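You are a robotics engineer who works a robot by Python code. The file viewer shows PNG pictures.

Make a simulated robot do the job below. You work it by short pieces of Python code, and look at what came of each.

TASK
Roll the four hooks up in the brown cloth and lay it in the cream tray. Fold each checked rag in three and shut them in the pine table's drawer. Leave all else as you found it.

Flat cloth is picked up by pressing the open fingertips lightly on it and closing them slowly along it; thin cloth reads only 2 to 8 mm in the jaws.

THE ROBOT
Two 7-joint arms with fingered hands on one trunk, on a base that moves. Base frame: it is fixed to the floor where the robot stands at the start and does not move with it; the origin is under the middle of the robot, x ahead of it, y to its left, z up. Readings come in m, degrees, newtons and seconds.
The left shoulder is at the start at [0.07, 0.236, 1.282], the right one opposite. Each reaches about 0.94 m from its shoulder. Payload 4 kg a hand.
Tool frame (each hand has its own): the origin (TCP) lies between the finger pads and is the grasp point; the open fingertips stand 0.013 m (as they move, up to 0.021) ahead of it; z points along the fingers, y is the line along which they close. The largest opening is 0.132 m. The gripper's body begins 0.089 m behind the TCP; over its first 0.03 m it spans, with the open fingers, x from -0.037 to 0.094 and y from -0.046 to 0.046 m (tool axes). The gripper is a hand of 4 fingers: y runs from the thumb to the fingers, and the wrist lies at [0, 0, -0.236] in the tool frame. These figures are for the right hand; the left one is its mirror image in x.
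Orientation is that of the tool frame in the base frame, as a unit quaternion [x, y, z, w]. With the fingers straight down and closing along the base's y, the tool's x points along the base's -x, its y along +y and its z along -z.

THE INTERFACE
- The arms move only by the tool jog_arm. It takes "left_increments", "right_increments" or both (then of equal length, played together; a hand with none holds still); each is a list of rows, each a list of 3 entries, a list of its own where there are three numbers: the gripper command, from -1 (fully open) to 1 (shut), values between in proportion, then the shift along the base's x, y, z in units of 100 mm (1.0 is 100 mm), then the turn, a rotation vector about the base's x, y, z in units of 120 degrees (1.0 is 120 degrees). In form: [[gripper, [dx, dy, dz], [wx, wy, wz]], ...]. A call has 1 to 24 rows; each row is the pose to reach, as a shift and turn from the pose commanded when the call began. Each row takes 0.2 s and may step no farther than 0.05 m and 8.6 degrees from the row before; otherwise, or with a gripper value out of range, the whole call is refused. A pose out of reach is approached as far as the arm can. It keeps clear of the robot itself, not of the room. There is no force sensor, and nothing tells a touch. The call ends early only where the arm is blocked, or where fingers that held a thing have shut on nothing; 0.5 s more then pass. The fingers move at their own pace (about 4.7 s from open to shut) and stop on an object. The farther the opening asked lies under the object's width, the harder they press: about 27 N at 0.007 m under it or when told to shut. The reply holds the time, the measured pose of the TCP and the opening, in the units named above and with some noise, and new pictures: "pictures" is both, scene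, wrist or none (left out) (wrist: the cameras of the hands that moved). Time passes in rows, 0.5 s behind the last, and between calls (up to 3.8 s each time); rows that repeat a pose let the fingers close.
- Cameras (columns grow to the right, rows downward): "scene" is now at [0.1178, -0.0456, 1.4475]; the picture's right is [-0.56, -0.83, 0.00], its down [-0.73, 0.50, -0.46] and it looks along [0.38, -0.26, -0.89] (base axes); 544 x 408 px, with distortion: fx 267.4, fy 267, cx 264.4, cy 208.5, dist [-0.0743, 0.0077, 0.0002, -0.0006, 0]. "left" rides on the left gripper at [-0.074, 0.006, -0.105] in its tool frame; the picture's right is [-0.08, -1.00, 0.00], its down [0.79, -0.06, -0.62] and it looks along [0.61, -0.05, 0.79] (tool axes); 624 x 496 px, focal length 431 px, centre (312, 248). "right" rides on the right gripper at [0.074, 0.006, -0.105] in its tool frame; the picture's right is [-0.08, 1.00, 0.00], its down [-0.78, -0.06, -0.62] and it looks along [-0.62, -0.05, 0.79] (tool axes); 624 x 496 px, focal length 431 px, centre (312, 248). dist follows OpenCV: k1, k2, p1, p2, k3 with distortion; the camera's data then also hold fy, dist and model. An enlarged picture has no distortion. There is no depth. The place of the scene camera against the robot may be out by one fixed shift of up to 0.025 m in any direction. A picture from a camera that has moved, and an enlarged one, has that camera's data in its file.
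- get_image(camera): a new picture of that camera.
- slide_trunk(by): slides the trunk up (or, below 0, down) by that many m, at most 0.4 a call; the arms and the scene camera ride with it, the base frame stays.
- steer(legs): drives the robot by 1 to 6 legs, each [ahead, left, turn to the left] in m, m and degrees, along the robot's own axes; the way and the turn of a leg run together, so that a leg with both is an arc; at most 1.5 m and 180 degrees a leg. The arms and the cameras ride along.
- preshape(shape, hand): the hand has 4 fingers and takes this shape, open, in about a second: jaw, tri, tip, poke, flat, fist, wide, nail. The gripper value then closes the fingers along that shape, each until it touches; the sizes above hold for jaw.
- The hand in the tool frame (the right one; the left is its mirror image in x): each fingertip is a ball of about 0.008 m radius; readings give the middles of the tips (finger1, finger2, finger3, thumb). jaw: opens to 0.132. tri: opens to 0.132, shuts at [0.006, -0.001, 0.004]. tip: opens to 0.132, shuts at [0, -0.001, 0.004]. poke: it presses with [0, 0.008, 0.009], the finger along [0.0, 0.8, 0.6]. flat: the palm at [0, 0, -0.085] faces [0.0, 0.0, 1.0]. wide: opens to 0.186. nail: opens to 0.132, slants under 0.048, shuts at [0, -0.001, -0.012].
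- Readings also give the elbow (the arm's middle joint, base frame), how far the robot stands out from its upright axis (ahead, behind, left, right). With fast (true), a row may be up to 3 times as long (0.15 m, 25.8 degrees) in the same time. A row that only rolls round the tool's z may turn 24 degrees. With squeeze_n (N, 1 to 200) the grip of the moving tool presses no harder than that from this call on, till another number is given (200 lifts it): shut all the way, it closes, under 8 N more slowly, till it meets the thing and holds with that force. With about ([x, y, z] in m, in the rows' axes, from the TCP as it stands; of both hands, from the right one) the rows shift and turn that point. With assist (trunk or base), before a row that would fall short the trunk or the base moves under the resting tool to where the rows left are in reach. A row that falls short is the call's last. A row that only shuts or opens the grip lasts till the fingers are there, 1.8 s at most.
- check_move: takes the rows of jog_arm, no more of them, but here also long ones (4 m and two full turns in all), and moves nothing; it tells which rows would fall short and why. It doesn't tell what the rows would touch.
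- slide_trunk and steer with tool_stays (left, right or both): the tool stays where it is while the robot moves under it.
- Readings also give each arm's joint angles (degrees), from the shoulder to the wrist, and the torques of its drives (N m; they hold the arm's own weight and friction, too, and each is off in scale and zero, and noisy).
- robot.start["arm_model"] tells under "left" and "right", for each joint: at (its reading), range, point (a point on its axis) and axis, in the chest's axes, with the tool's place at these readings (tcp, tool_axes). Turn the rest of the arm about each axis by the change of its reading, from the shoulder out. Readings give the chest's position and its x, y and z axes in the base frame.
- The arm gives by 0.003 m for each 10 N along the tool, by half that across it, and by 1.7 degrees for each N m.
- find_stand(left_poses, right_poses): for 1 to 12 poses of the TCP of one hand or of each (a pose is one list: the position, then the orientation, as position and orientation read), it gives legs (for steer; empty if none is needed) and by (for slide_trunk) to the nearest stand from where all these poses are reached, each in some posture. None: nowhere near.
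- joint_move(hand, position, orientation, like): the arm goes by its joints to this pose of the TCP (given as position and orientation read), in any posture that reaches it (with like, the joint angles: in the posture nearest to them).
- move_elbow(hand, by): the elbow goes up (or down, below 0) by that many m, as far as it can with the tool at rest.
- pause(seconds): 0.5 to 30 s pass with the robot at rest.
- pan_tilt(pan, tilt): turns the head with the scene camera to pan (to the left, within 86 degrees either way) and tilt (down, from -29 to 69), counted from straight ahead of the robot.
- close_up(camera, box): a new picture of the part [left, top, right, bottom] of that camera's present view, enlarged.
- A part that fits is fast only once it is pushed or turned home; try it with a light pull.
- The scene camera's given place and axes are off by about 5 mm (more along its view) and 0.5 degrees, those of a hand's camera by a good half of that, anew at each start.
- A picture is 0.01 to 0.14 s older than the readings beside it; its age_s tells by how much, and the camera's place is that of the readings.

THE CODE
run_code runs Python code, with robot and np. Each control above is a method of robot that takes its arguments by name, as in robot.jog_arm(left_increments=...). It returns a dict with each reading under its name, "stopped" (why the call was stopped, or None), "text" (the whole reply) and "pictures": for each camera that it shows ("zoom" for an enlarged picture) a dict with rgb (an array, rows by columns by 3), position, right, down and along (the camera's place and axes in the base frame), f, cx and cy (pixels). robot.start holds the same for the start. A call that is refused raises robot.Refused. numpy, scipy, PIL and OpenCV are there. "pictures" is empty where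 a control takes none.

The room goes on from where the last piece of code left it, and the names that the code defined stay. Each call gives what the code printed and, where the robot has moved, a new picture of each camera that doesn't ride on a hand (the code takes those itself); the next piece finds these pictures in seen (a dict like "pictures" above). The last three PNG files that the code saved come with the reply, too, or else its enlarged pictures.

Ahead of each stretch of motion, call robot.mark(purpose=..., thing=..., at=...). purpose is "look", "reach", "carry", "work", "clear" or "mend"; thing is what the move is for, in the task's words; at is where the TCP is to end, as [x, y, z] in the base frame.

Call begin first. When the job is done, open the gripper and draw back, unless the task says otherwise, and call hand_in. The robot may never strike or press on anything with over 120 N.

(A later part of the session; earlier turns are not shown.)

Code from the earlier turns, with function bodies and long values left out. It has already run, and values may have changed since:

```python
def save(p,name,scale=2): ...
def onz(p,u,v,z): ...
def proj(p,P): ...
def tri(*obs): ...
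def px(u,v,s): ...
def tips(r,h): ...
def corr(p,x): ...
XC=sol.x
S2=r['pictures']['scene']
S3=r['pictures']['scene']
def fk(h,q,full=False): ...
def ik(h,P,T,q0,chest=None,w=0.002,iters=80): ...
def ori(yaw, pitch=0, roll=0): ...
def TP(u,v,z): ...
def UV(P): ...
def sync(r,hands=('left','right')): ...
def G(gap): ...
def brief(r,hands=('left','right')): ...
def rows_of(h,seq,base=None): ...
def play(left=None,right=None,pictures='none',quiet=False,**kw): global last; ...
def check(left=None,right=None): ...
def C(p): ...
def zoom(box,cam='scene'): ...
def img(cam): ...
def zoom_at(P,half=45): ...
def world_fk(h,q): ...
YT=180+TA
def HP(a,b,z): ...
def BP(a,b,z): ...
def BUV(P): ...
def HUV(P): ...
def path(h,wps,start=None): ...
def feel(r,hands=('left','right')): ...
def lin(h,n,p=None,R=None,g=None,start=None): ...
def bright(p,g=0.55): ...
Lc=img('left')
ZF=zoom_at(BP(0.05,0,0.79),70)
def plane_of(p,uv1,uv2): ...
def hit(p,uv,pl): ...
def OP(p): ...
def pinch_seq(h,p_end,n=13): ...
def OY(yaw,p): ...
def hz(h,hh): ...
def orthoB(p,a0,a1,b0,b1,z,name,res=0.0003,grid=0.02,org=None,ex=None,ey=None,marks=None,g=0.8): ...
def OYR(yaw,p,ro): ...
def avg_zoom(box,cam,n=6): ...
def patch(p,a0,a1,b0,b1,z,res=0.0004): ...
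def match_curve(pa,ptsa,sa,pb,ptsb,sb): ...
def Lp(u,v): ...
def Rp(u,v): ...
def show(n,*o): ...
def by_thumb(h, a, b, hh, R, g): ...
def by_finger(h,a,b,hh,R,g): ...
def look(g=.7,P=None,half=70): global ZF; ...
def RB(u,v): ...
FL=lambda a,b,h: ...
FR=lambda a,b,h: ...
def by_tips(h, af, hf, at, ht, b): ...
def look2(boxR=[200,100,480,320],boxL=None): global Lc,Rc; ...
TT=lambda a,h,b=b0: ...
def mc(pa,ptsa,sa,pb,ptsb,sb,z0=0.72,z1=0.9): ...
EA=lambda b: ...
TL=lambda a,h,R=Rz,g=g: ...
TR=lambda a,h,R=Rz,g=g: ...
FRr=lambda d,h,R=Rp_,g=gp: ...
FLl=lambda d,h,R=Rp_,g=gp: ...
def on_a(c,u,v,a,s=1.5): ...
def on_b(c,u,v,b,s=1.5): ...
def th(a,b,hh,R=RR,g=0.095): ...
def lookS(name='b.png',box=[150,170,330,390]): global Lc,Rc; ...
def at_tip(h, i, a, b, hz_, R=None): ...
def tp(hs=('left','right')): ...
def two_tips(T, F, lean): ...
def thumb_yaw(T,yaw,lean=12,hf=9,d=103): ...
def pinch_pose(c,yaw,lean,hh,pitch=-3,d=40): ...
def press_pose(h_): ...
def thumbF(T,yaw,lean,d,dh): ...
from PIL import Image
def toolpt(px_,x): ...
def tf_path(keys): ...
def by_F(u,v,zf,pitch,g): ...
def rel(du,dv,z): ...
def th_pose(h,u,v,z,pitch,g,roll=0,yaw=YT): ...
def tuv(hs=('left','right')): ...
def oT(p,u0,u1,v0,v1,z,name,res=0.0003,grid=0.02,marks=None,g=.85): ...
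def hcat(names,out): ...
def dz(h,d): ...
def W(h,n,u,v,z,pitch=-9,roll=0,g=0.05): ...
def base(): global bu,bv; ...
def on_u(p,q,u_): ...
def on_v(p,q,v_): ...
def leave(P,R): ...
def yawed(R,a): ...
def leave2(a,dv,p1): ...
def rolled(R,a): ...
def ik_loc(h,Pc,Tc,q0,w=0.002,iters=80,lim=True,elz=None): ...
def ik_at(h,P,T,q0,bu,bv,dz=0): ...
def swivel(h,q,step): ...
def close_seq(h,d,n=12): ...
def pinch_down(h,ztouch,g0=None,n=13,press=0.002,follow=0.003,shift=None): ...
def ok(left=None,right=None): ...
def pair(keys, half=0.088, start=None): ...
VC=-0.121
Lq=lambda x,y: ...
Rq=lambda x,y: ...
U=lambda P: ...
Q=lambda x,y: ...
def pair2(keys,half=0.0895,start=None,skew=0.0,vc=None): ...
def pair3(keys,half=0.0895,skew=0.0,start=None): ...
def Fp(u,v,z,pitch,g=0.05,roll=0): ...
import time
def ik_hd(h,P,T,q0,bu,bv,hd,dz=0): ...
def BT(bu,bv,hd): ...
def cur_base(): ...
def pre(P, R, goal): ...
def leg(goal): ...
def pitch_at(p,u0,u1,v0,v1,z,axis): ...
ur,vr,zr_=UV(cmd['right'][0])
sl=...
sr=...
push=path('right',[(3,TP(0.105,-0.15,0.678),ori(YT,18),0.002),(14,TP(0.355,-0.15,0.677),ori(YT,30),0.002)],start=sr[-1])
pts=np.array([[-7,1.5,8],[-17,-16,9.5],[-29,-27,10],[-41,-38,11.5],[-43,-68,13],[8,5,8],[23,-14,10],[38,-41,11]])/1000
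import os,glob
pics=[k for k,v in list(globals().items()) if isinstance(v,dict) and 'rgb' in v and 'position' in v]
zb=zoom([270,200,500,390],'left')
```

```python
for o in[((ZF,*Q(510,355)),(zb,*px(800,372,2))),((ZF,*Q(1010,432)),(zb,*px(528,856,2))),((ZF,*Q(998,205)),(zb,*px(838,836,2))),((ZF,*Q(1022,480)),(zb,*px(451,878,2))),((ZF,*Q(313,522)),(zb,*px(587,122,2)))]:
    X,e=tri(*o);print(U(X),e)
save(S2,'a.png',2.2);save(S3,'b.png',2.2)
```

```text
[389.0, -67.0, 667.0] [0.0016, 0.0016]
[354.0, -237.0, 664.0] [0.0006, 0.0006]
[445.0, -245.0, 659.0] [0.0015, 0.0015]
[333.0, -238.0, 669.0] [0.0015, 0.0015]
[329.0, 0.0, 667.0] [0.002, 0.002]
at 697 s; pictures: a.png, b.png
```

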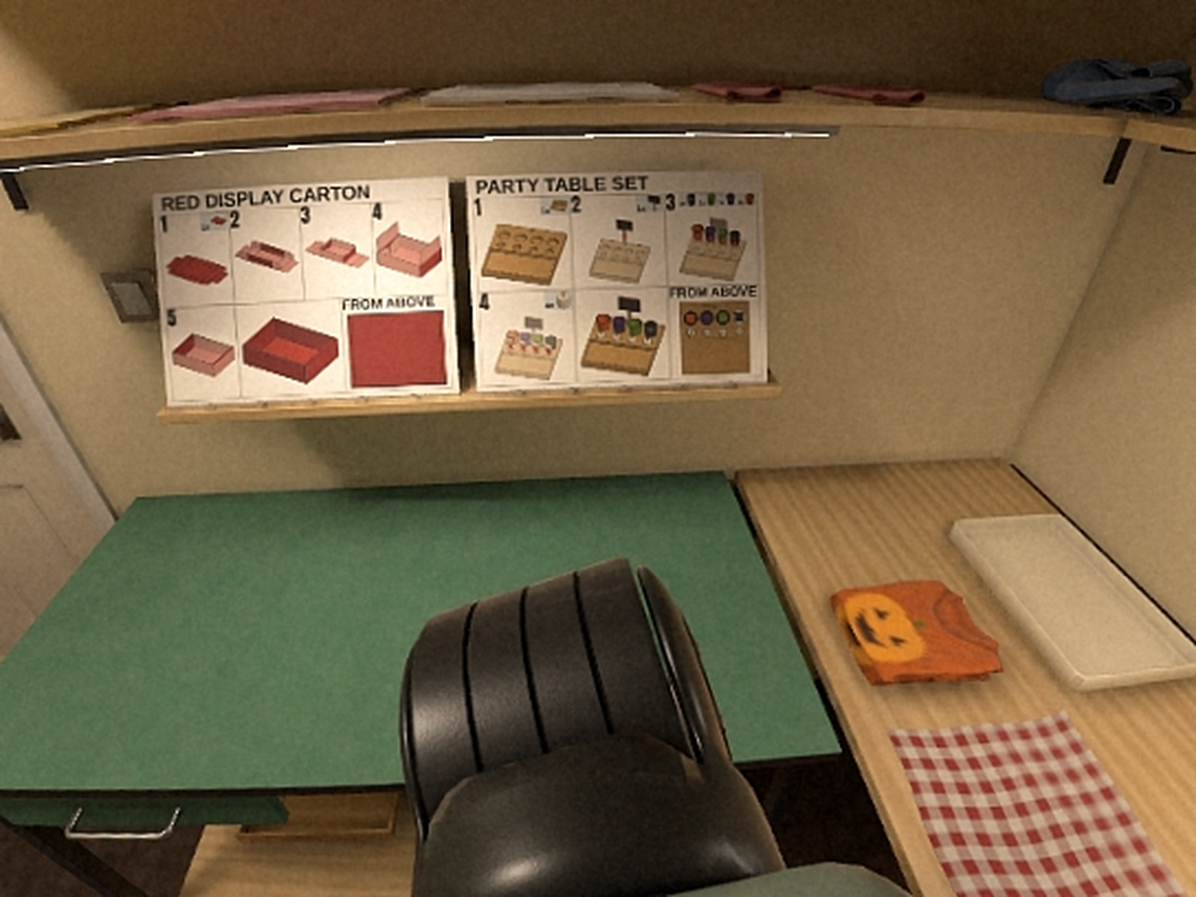

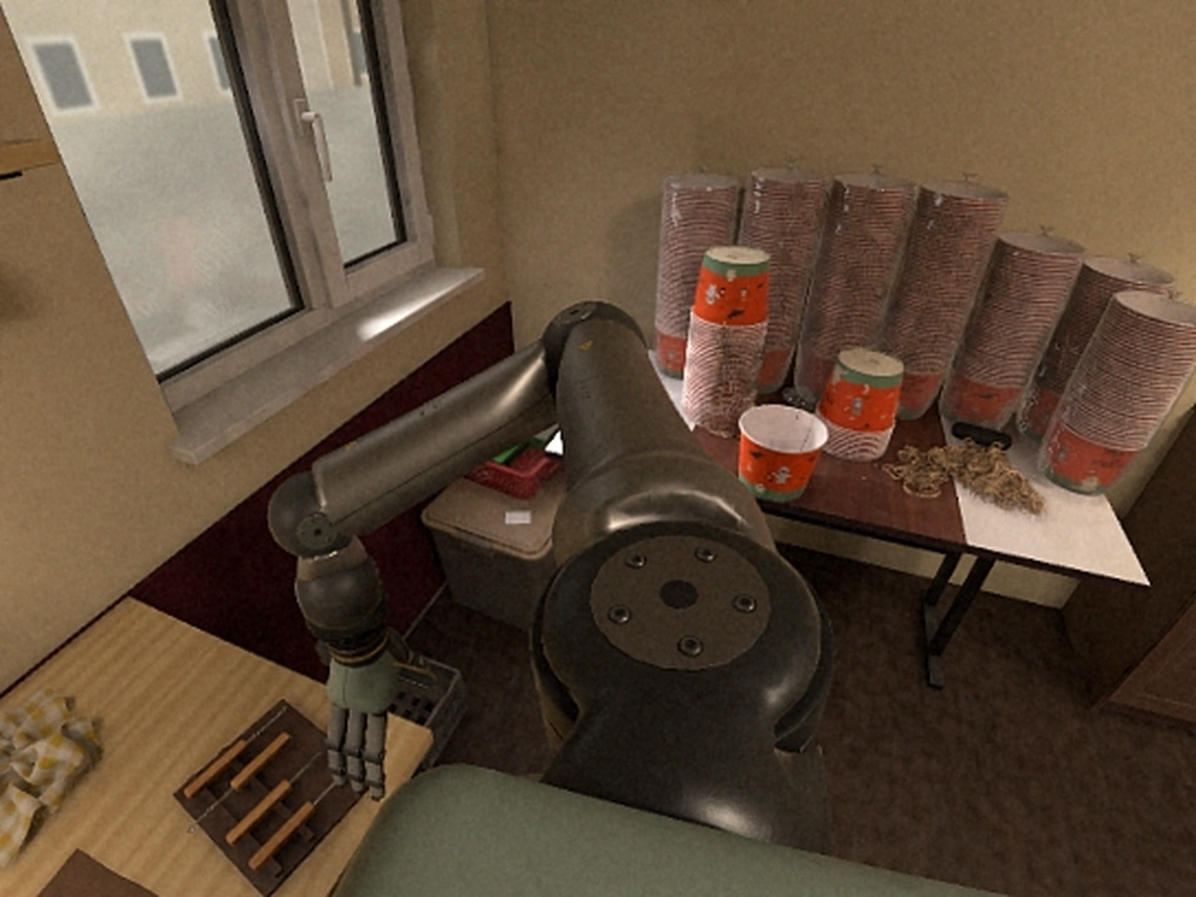

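```python
push=path('right',[(3,TP(0.103,-0.15,0.678),ori(YT,18),0.002),(14,TP(0.345,-0.15,0.678),ori(YT,30),0.002)])
if ok(None,push):
    robot.mark(purpose='work',thing="pine table's drawer",at=TP(0.372,-0.15,0.678).tolist())
    r=play(None,push);tuv(('right',));feel(r,('right',))
    look(.7,TP(0.40,VC,0.72),70)
```

```text
NOTE ["right joints allow a turn about the tool's z of: [340.0, -170.0]"]
r uvz [ 0.3457 -0.1502  0.6764] err [ 0.7 -0.2 -1.6] gap 0.0 q [69, 13, -128, 94, -40, -52, -17]
right [[343.8, -172.8, -113.5], [340.2, -150.9, -116.4], [343.9, -127.0, -112.3], [351.0, -149.7, -105.5]]
r tq [22.48, -0.8, 7.51, -0.01, 0.37, -1.34, -0.05] tips [[5.2, 5.0], [9.7, 5.8], [4.3, 4.0], [-5.1, 1.7]]
at 701 s; pictures: scene, a.png, c.png
```

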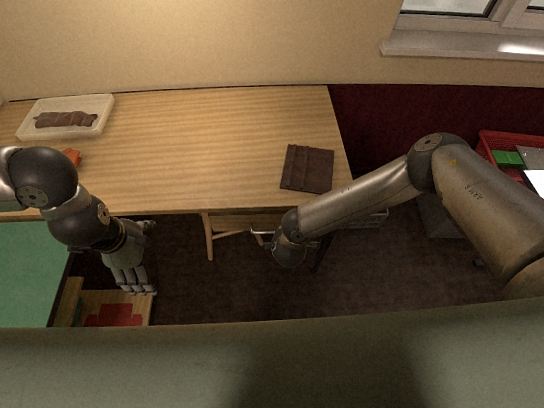

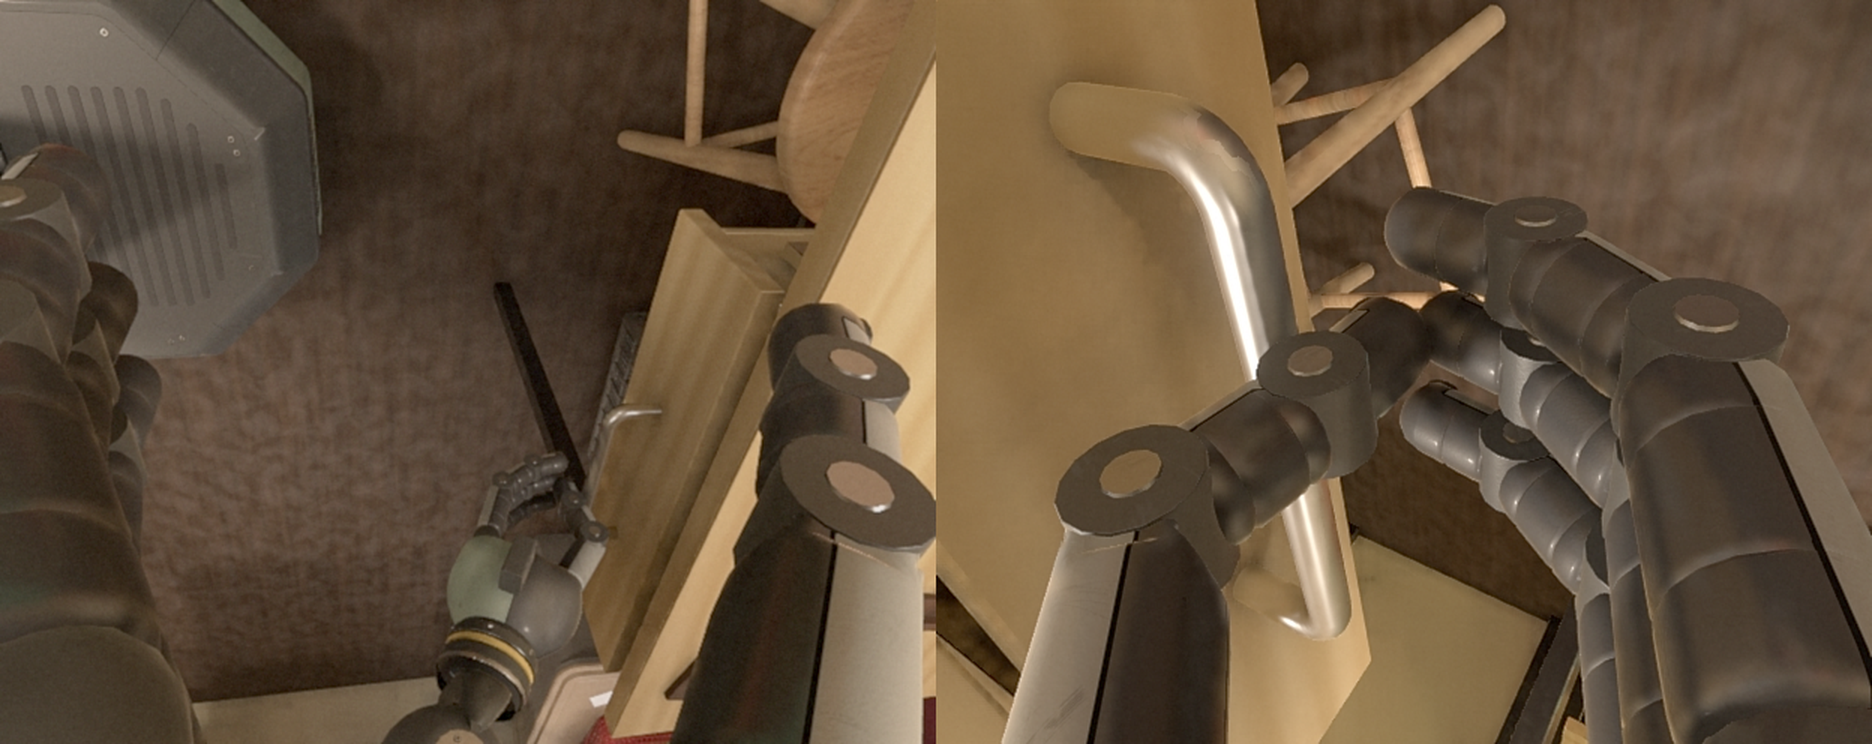

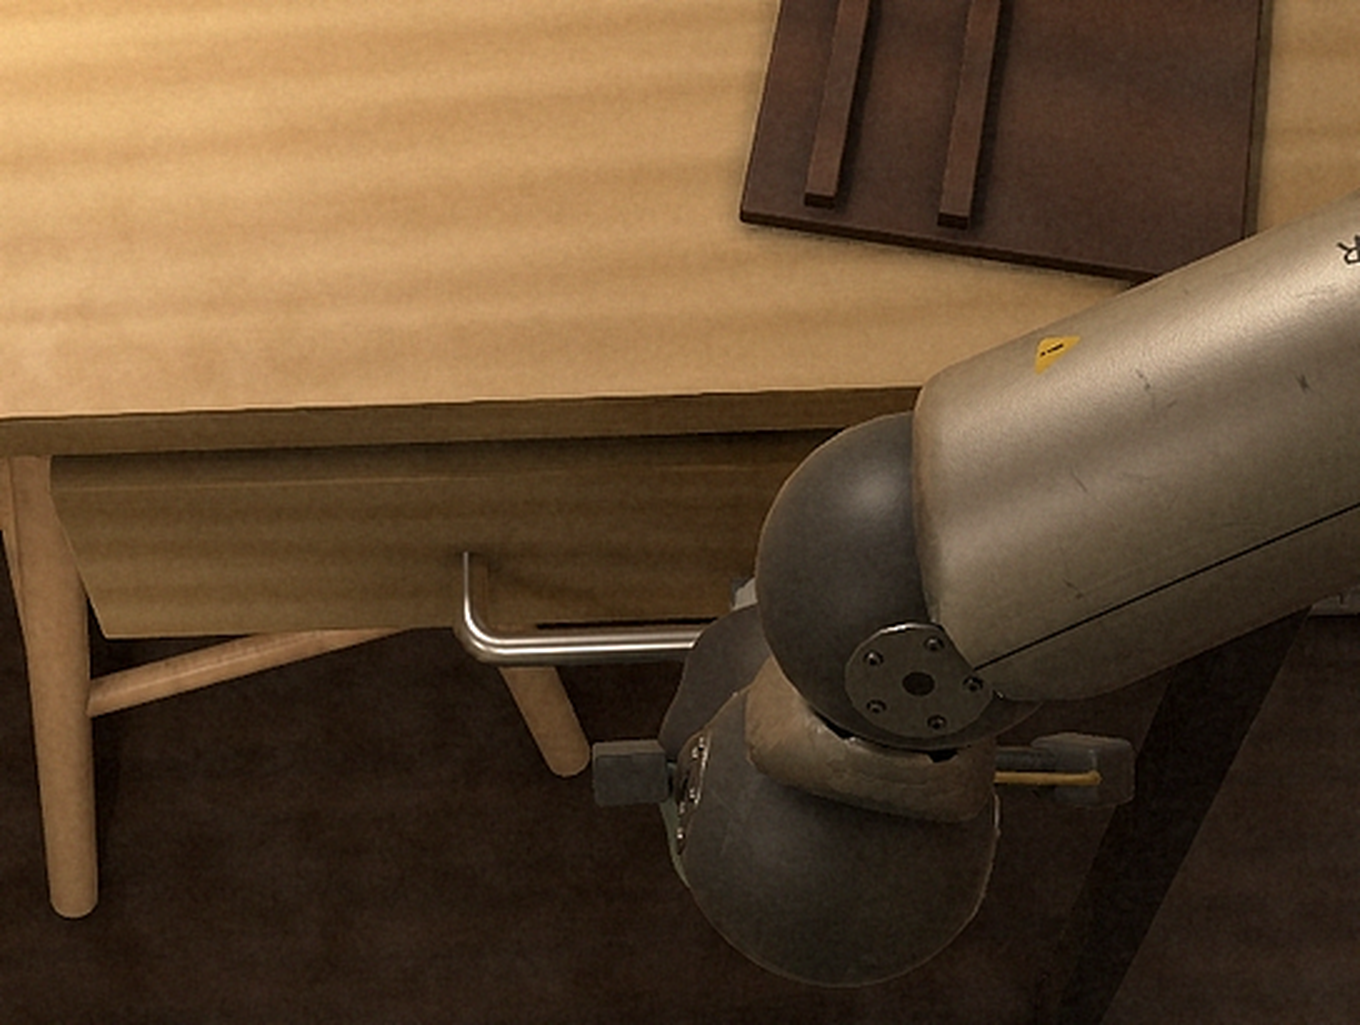

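```python
print('bar',U(onz(ZF,*Q(600,648),0.688)),'panel top outer',U(onz(ZF,*Q(300,481),0.748)),'panel bottom left',U(tri((ZF,*Q(105,638)),(Lc,*Lq(680,210)))[0]))
zl=zoom([420,110,600,250],'left');save(bright(zl,.6),'a.png',2)
zl2=zoom([290,290,470,460],'left');save(bright(zl2,.7),'b.png',2)
```

```text
bar [368.0, -94.0, 688.0] panel top outer [403.0, -0.0, 748.0] panel bottom left [399.0, 80.0, 642.0]
at 701 s; pictures: a.png, b.png
```

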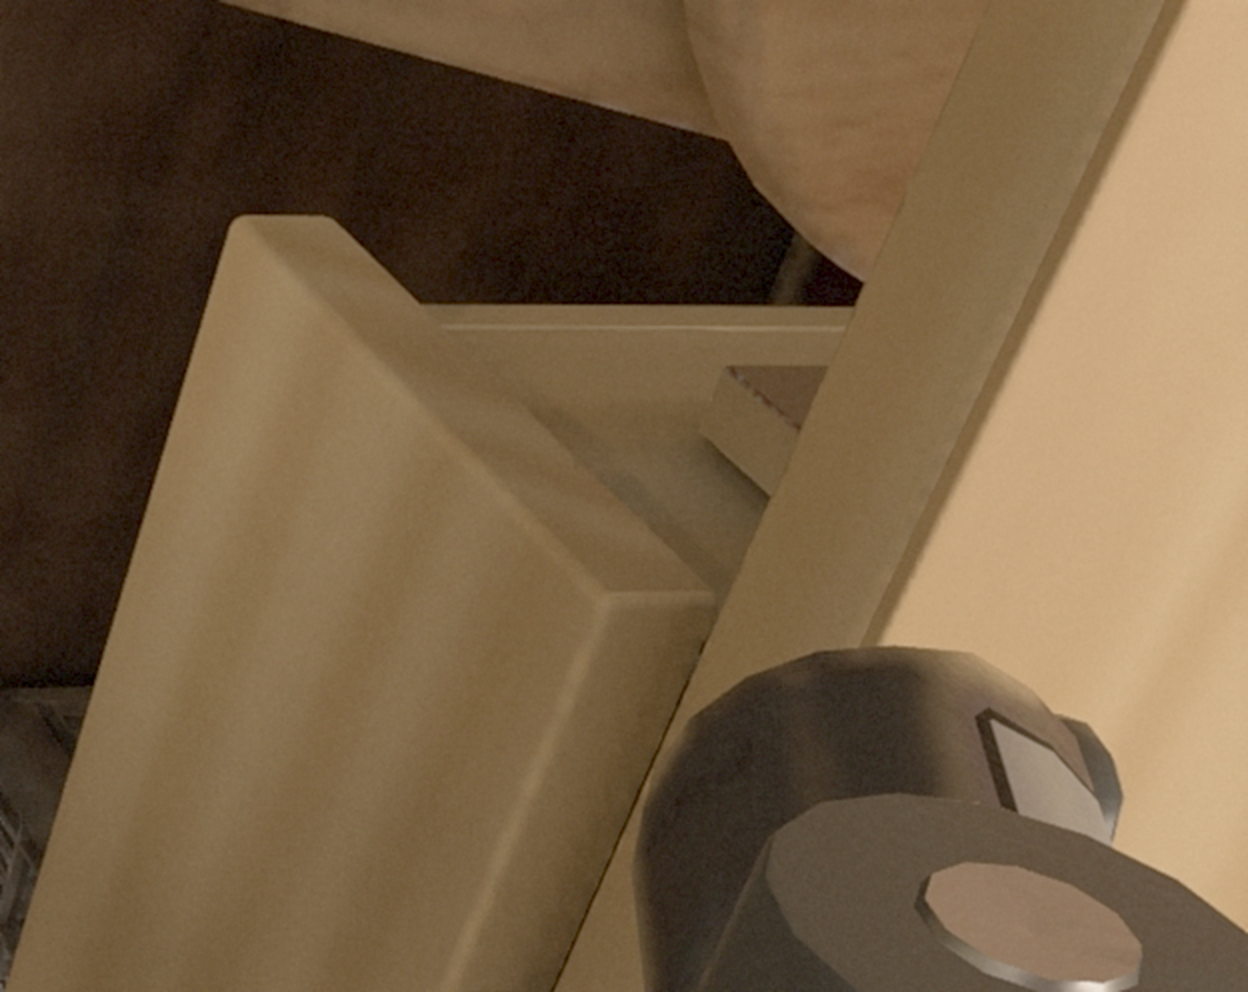

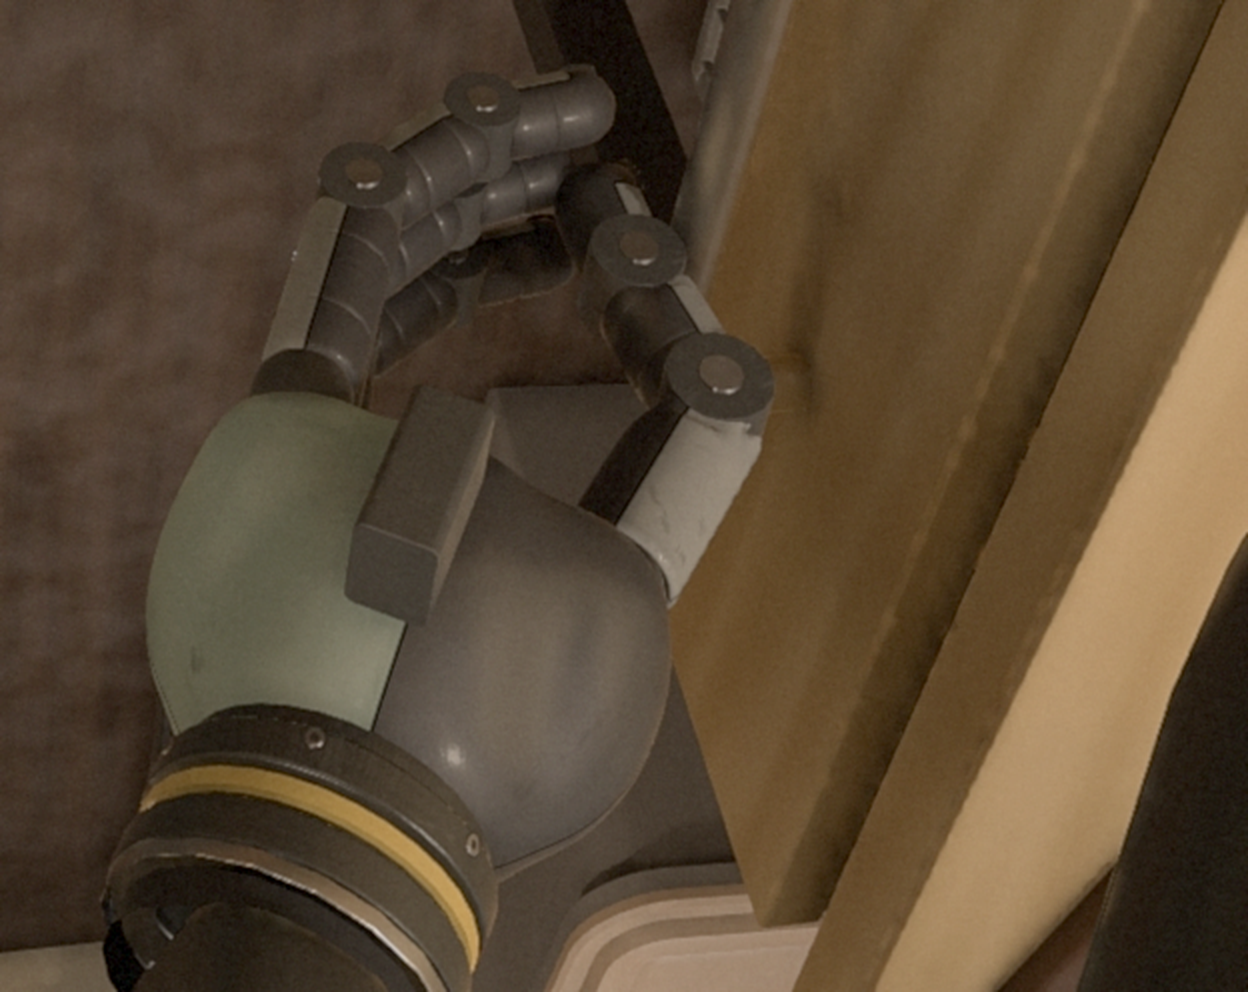

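```python
push=path('right',[(3,TP(0.363,-0.15,0.678),ori(YT,30),0.002),(3,TP(0.3725,-0.15,0.678),ori(YT,30),0.002)])
if ok(None,push):
    r=play(None,push);tuv(('right',));feel(r,('right',))
    look(.7,TP(0.40,VC,0.72),70)
    zl=zoom([420,110,600,250],'left');save(bright(zl,.6),'b.png',2)
```

```text
NOTE ["right joints allow a turn about the tool's z of: [320.0, -170.0]"]
r uvz [ 0.3697 -0.1503  0.6767] err [-2.8 -0.1 -1.3] gap 0.0 q [68, 14, -125, 90, -38, -50, -23]
right [[367.8, -173.0, -113.2], [364.6, -151.1, -118.0], [367.9, -127.2, -111.9], [373.6, -150.7, -105.1]]
r tq [24.52, 0.33, 8.91, -1.07, 0.91, -2.05, -0.09] tips [[5.2, 5.0], [10.3, 7.6], [4.3, 4.0], [-3.9, 0.9]]
at 702 s; pictures: scene, a.png, c.png, b.png
```

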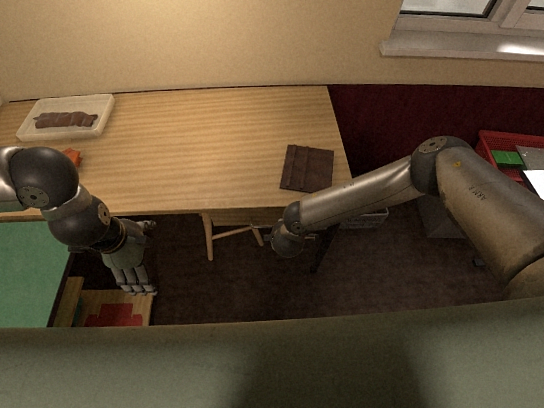

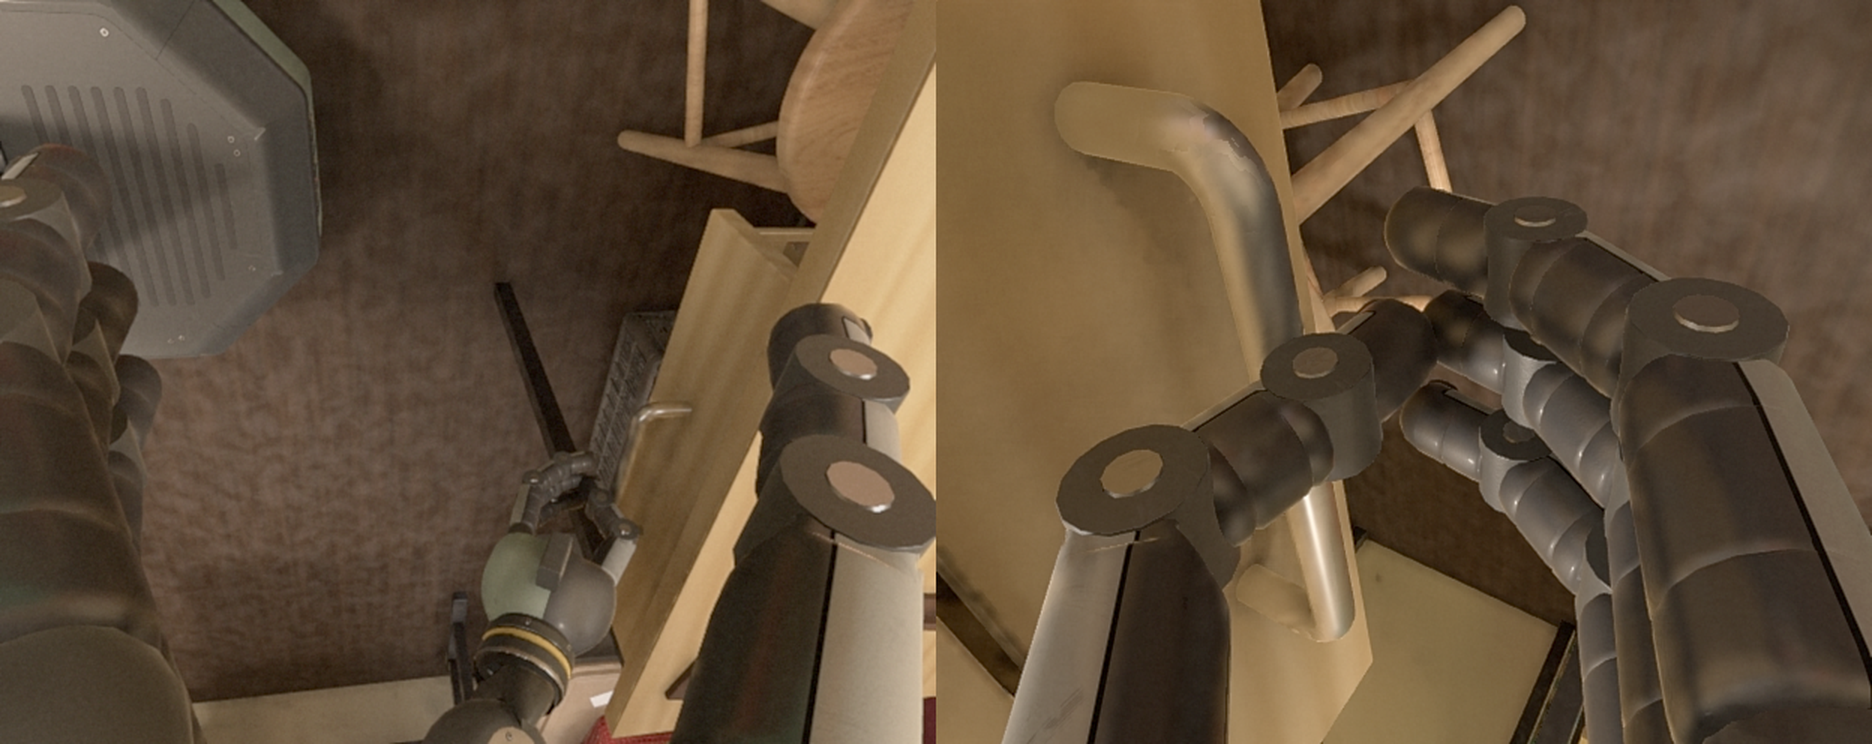

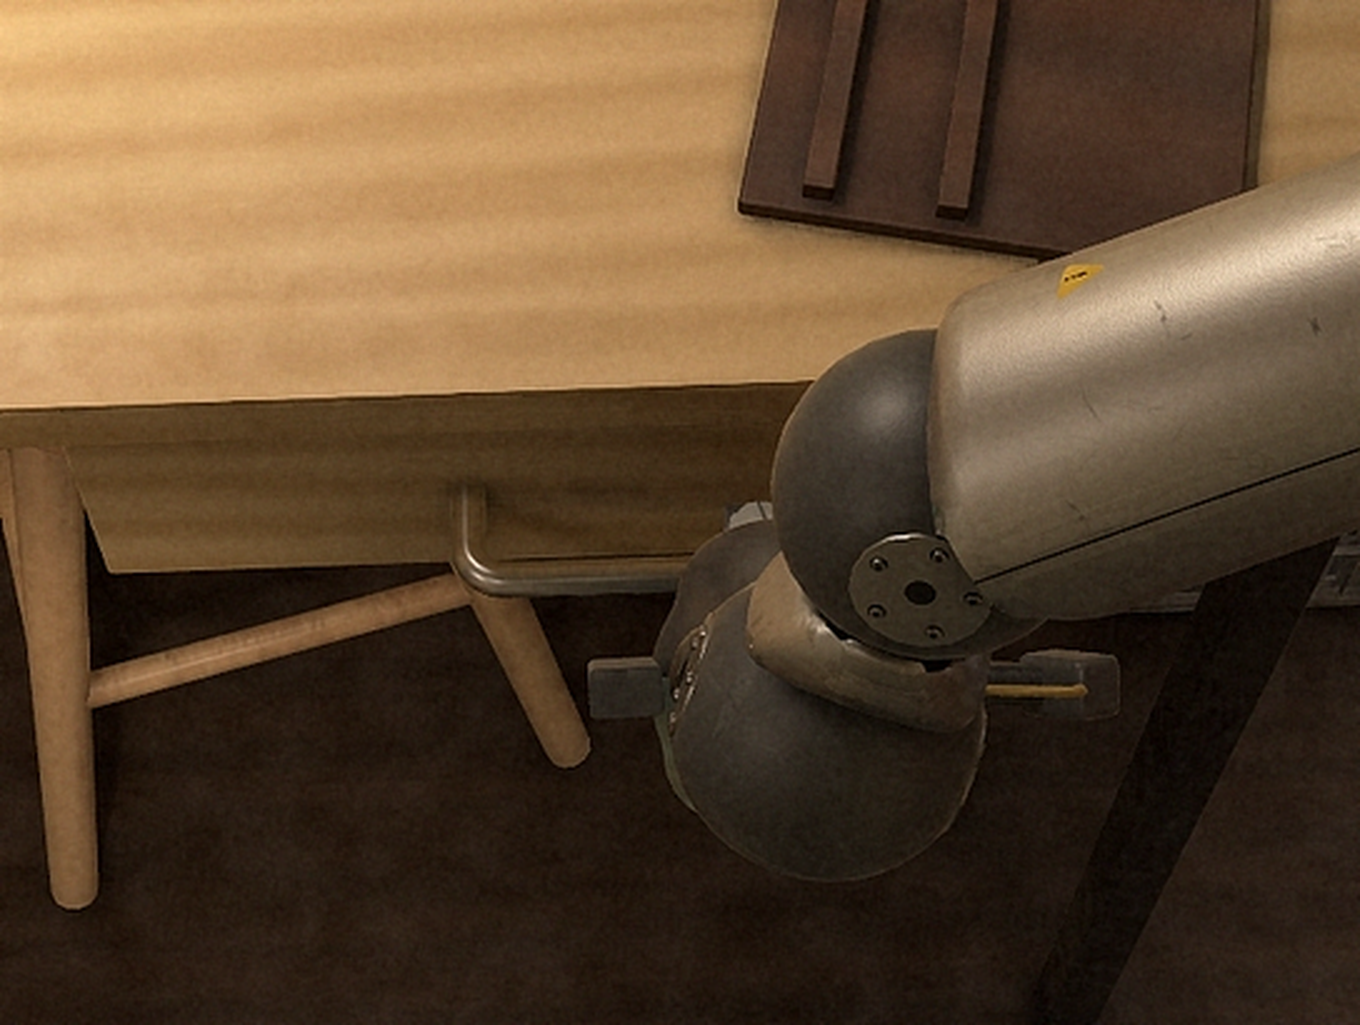

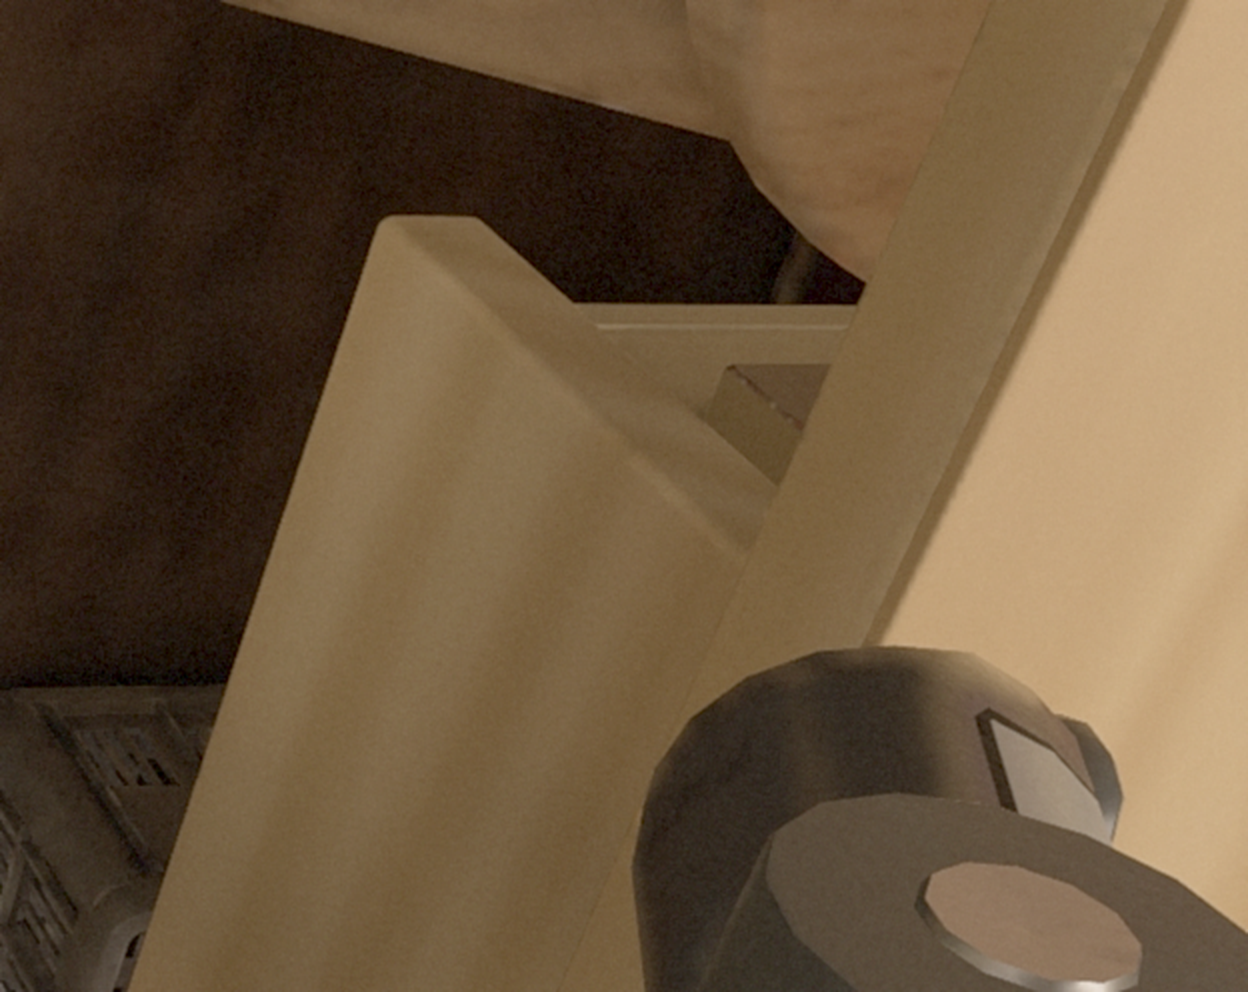

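```python
print('bar',U(onz(ZF,*Q(600,580),0.688)))
sr=path('right',[(3,TP(0.335,-0.152,0.682),ori(YT,29),0.004),(4,TP(0.265,-0.20,0.735),ori(YT,22),0.04),(5,TP(0.235,-0.30,0.85),ori(YT,13),0.09),(5,TP(0.225,-0.36,0.905),ori(YT,8),0.132)])
if ok(None,sr):
    robot.mark(purpose='clear',thing="pine table's drawer",at=sr[-1][0].tolist())
    r=play(None,sr);print(r['left_finger_gap'],r['right_finger_gap'])
    zd=C(zoom_at(TP(0.42,VC,0.72),70));save(bright(zd,.75),'a.png',2.5)
    s=C(img('scene'));zt=C(zoom([10,85,130,175]));save(zt,'b.png',2.5)
    s0=robot.start['pictures']['scene'] if 'pictures' in robot.start else robot.start['scene']
    print('start bar (rough)',U(onz(s0,*px(630,588,2.5),0.688)))
```

```text
bar [390.0, -96.0, 688.0]
NOTE ["right joints allow a turn about the tool's z of: [180.0, -150.0]"]
r uvz [ 0.2276 -0.3604  0.9038] err [ 2.5 -0.7 -1.2] gap 0.082 q [94, 64, -111, 141, -75, -20, -14]
0.1315 0.082
start bar (rough) [408.0, -145.0, 688.0]
at 707 s; pictures: scene, a.png, b.png
```

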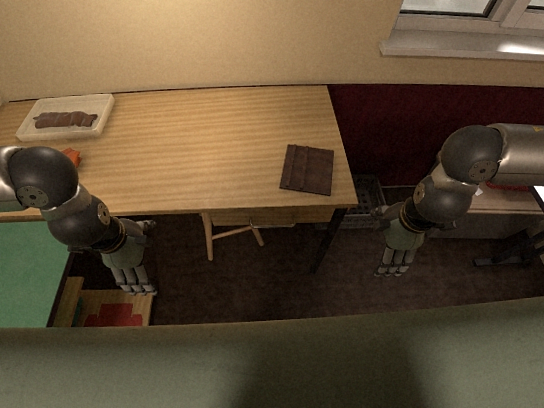

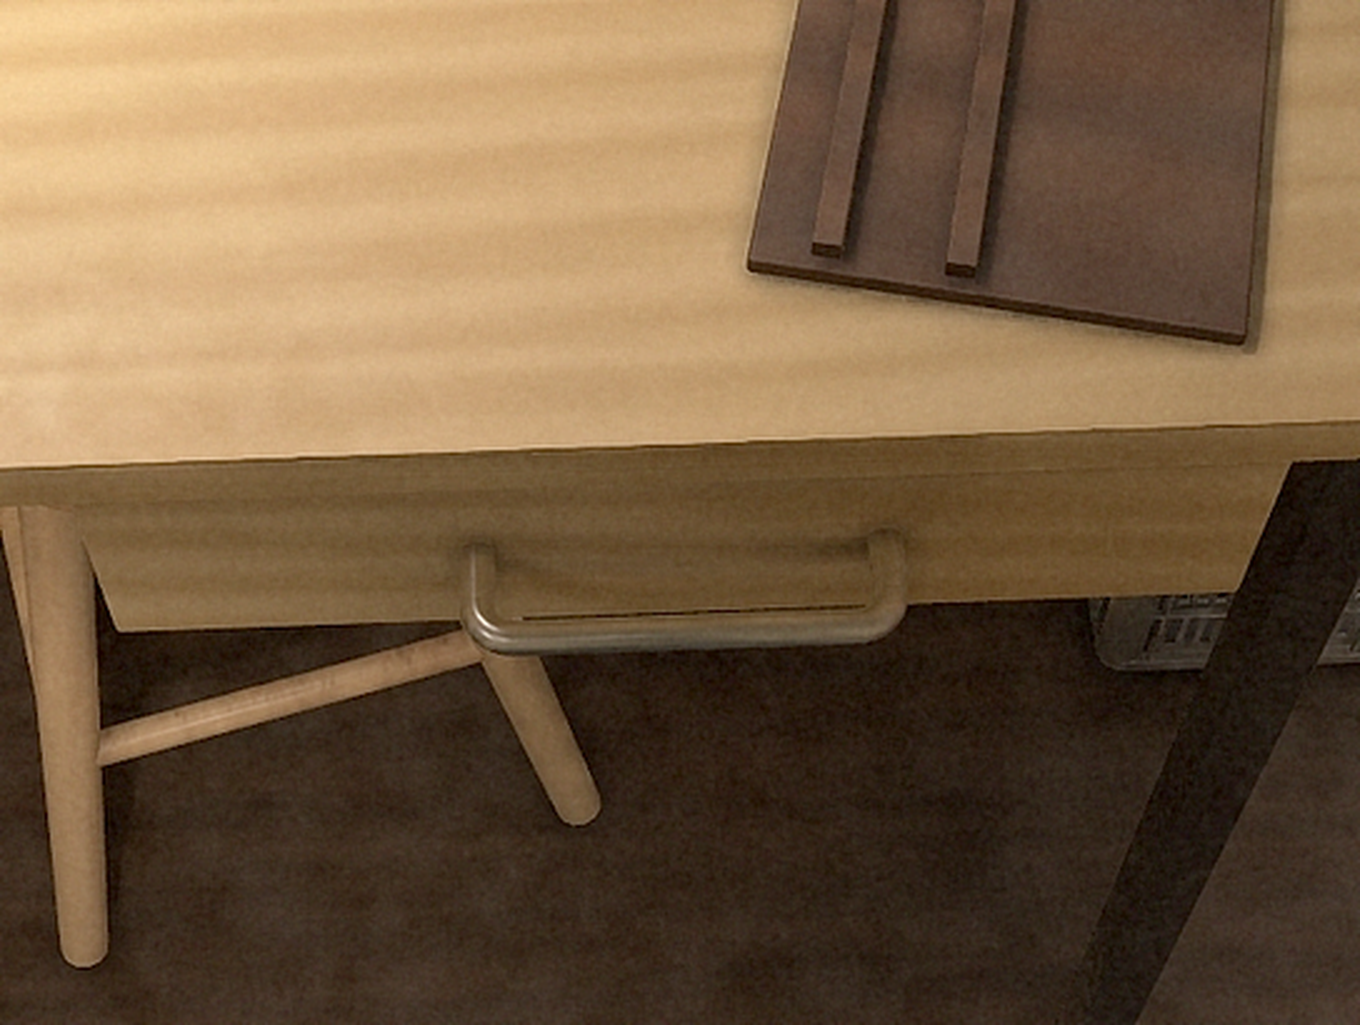

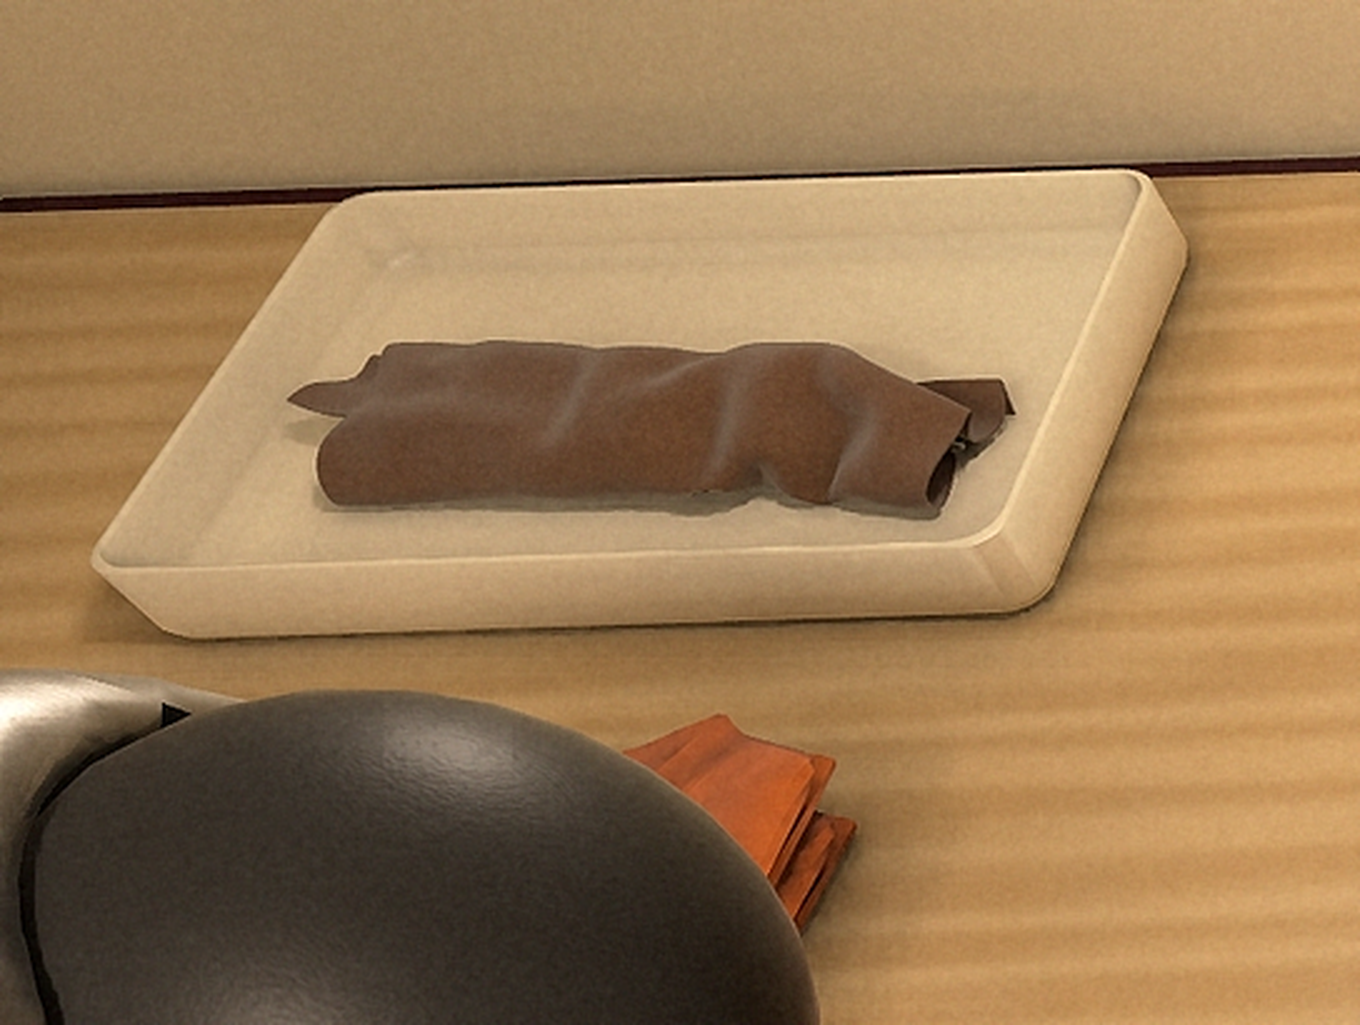

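```python
s0c=corr(s0,XC)
oT(s0c,0.34,0.50,-0.26,0.02,0.688,'t1.png',res=0.0004,grid=0.01,g=.6);oT(zd,0.34,0.50,-0.26,0.02,0.688,'t2.png',res=0.0004,grid=0.01,g=.6);hcat(['t1.png','t2.png'],'a.png')
ze=C(zoom([76,108,106,131]));save(bright(ze,.7),'b.png',2)
Image.open('a.png').save('c.png')
print('glint',U(onz(zt,*Q(960,443),0.795)),'roll end',U(onz(zt,*Q(940,515),0.787)),U(onz(zt,*Q(1012,412),0.787)),'other end',U(onz(zt,*Q(330,503),0.787)))
```

```text
glint [823.0, 550.0, 795.0] roll end [793.0, 553.0, 787.0] [850.0, 542.0, 787.0] other end [812.0, 790.0, 787.0]
at 707 s; pictures: a.png, b.png, c.png
```

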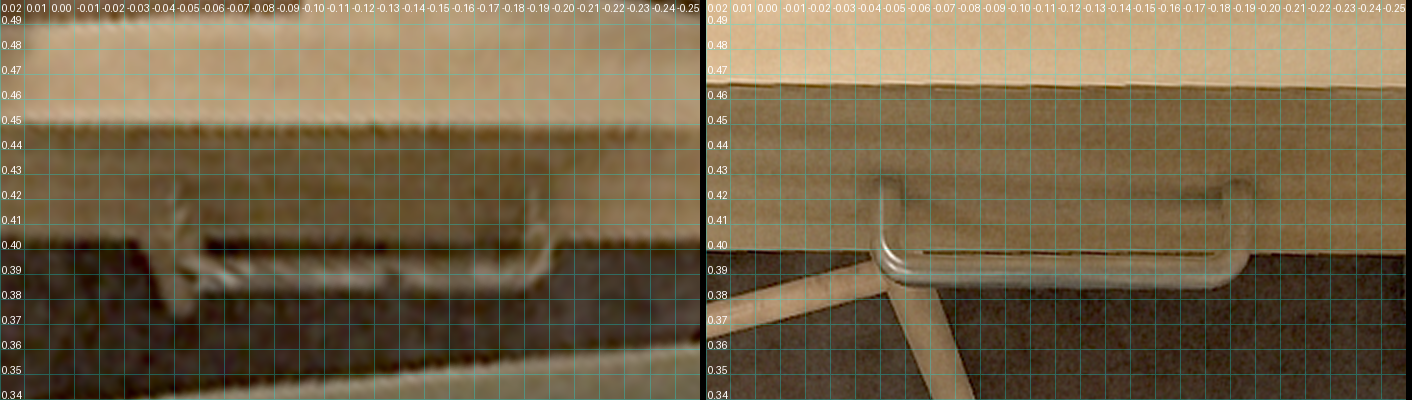

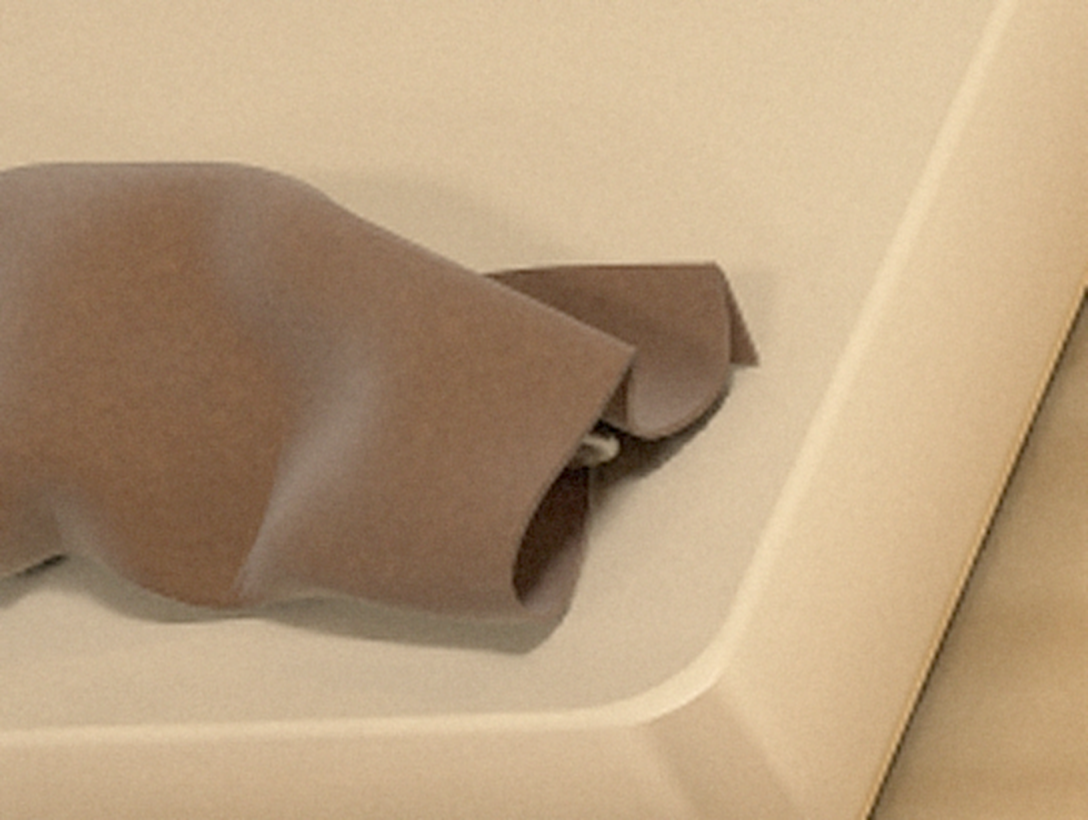

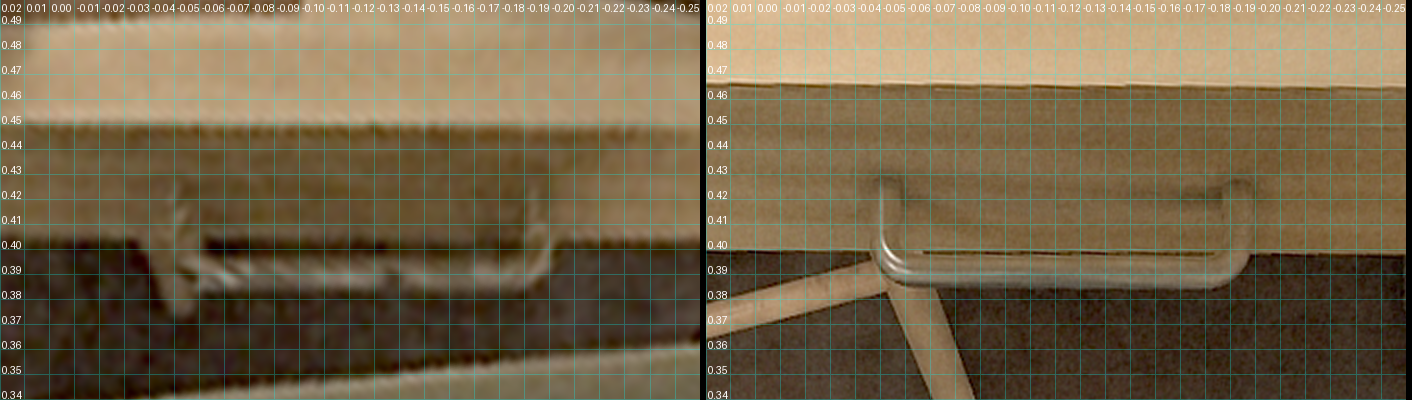

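Request:
hand_in()

```text
Handed in.
```

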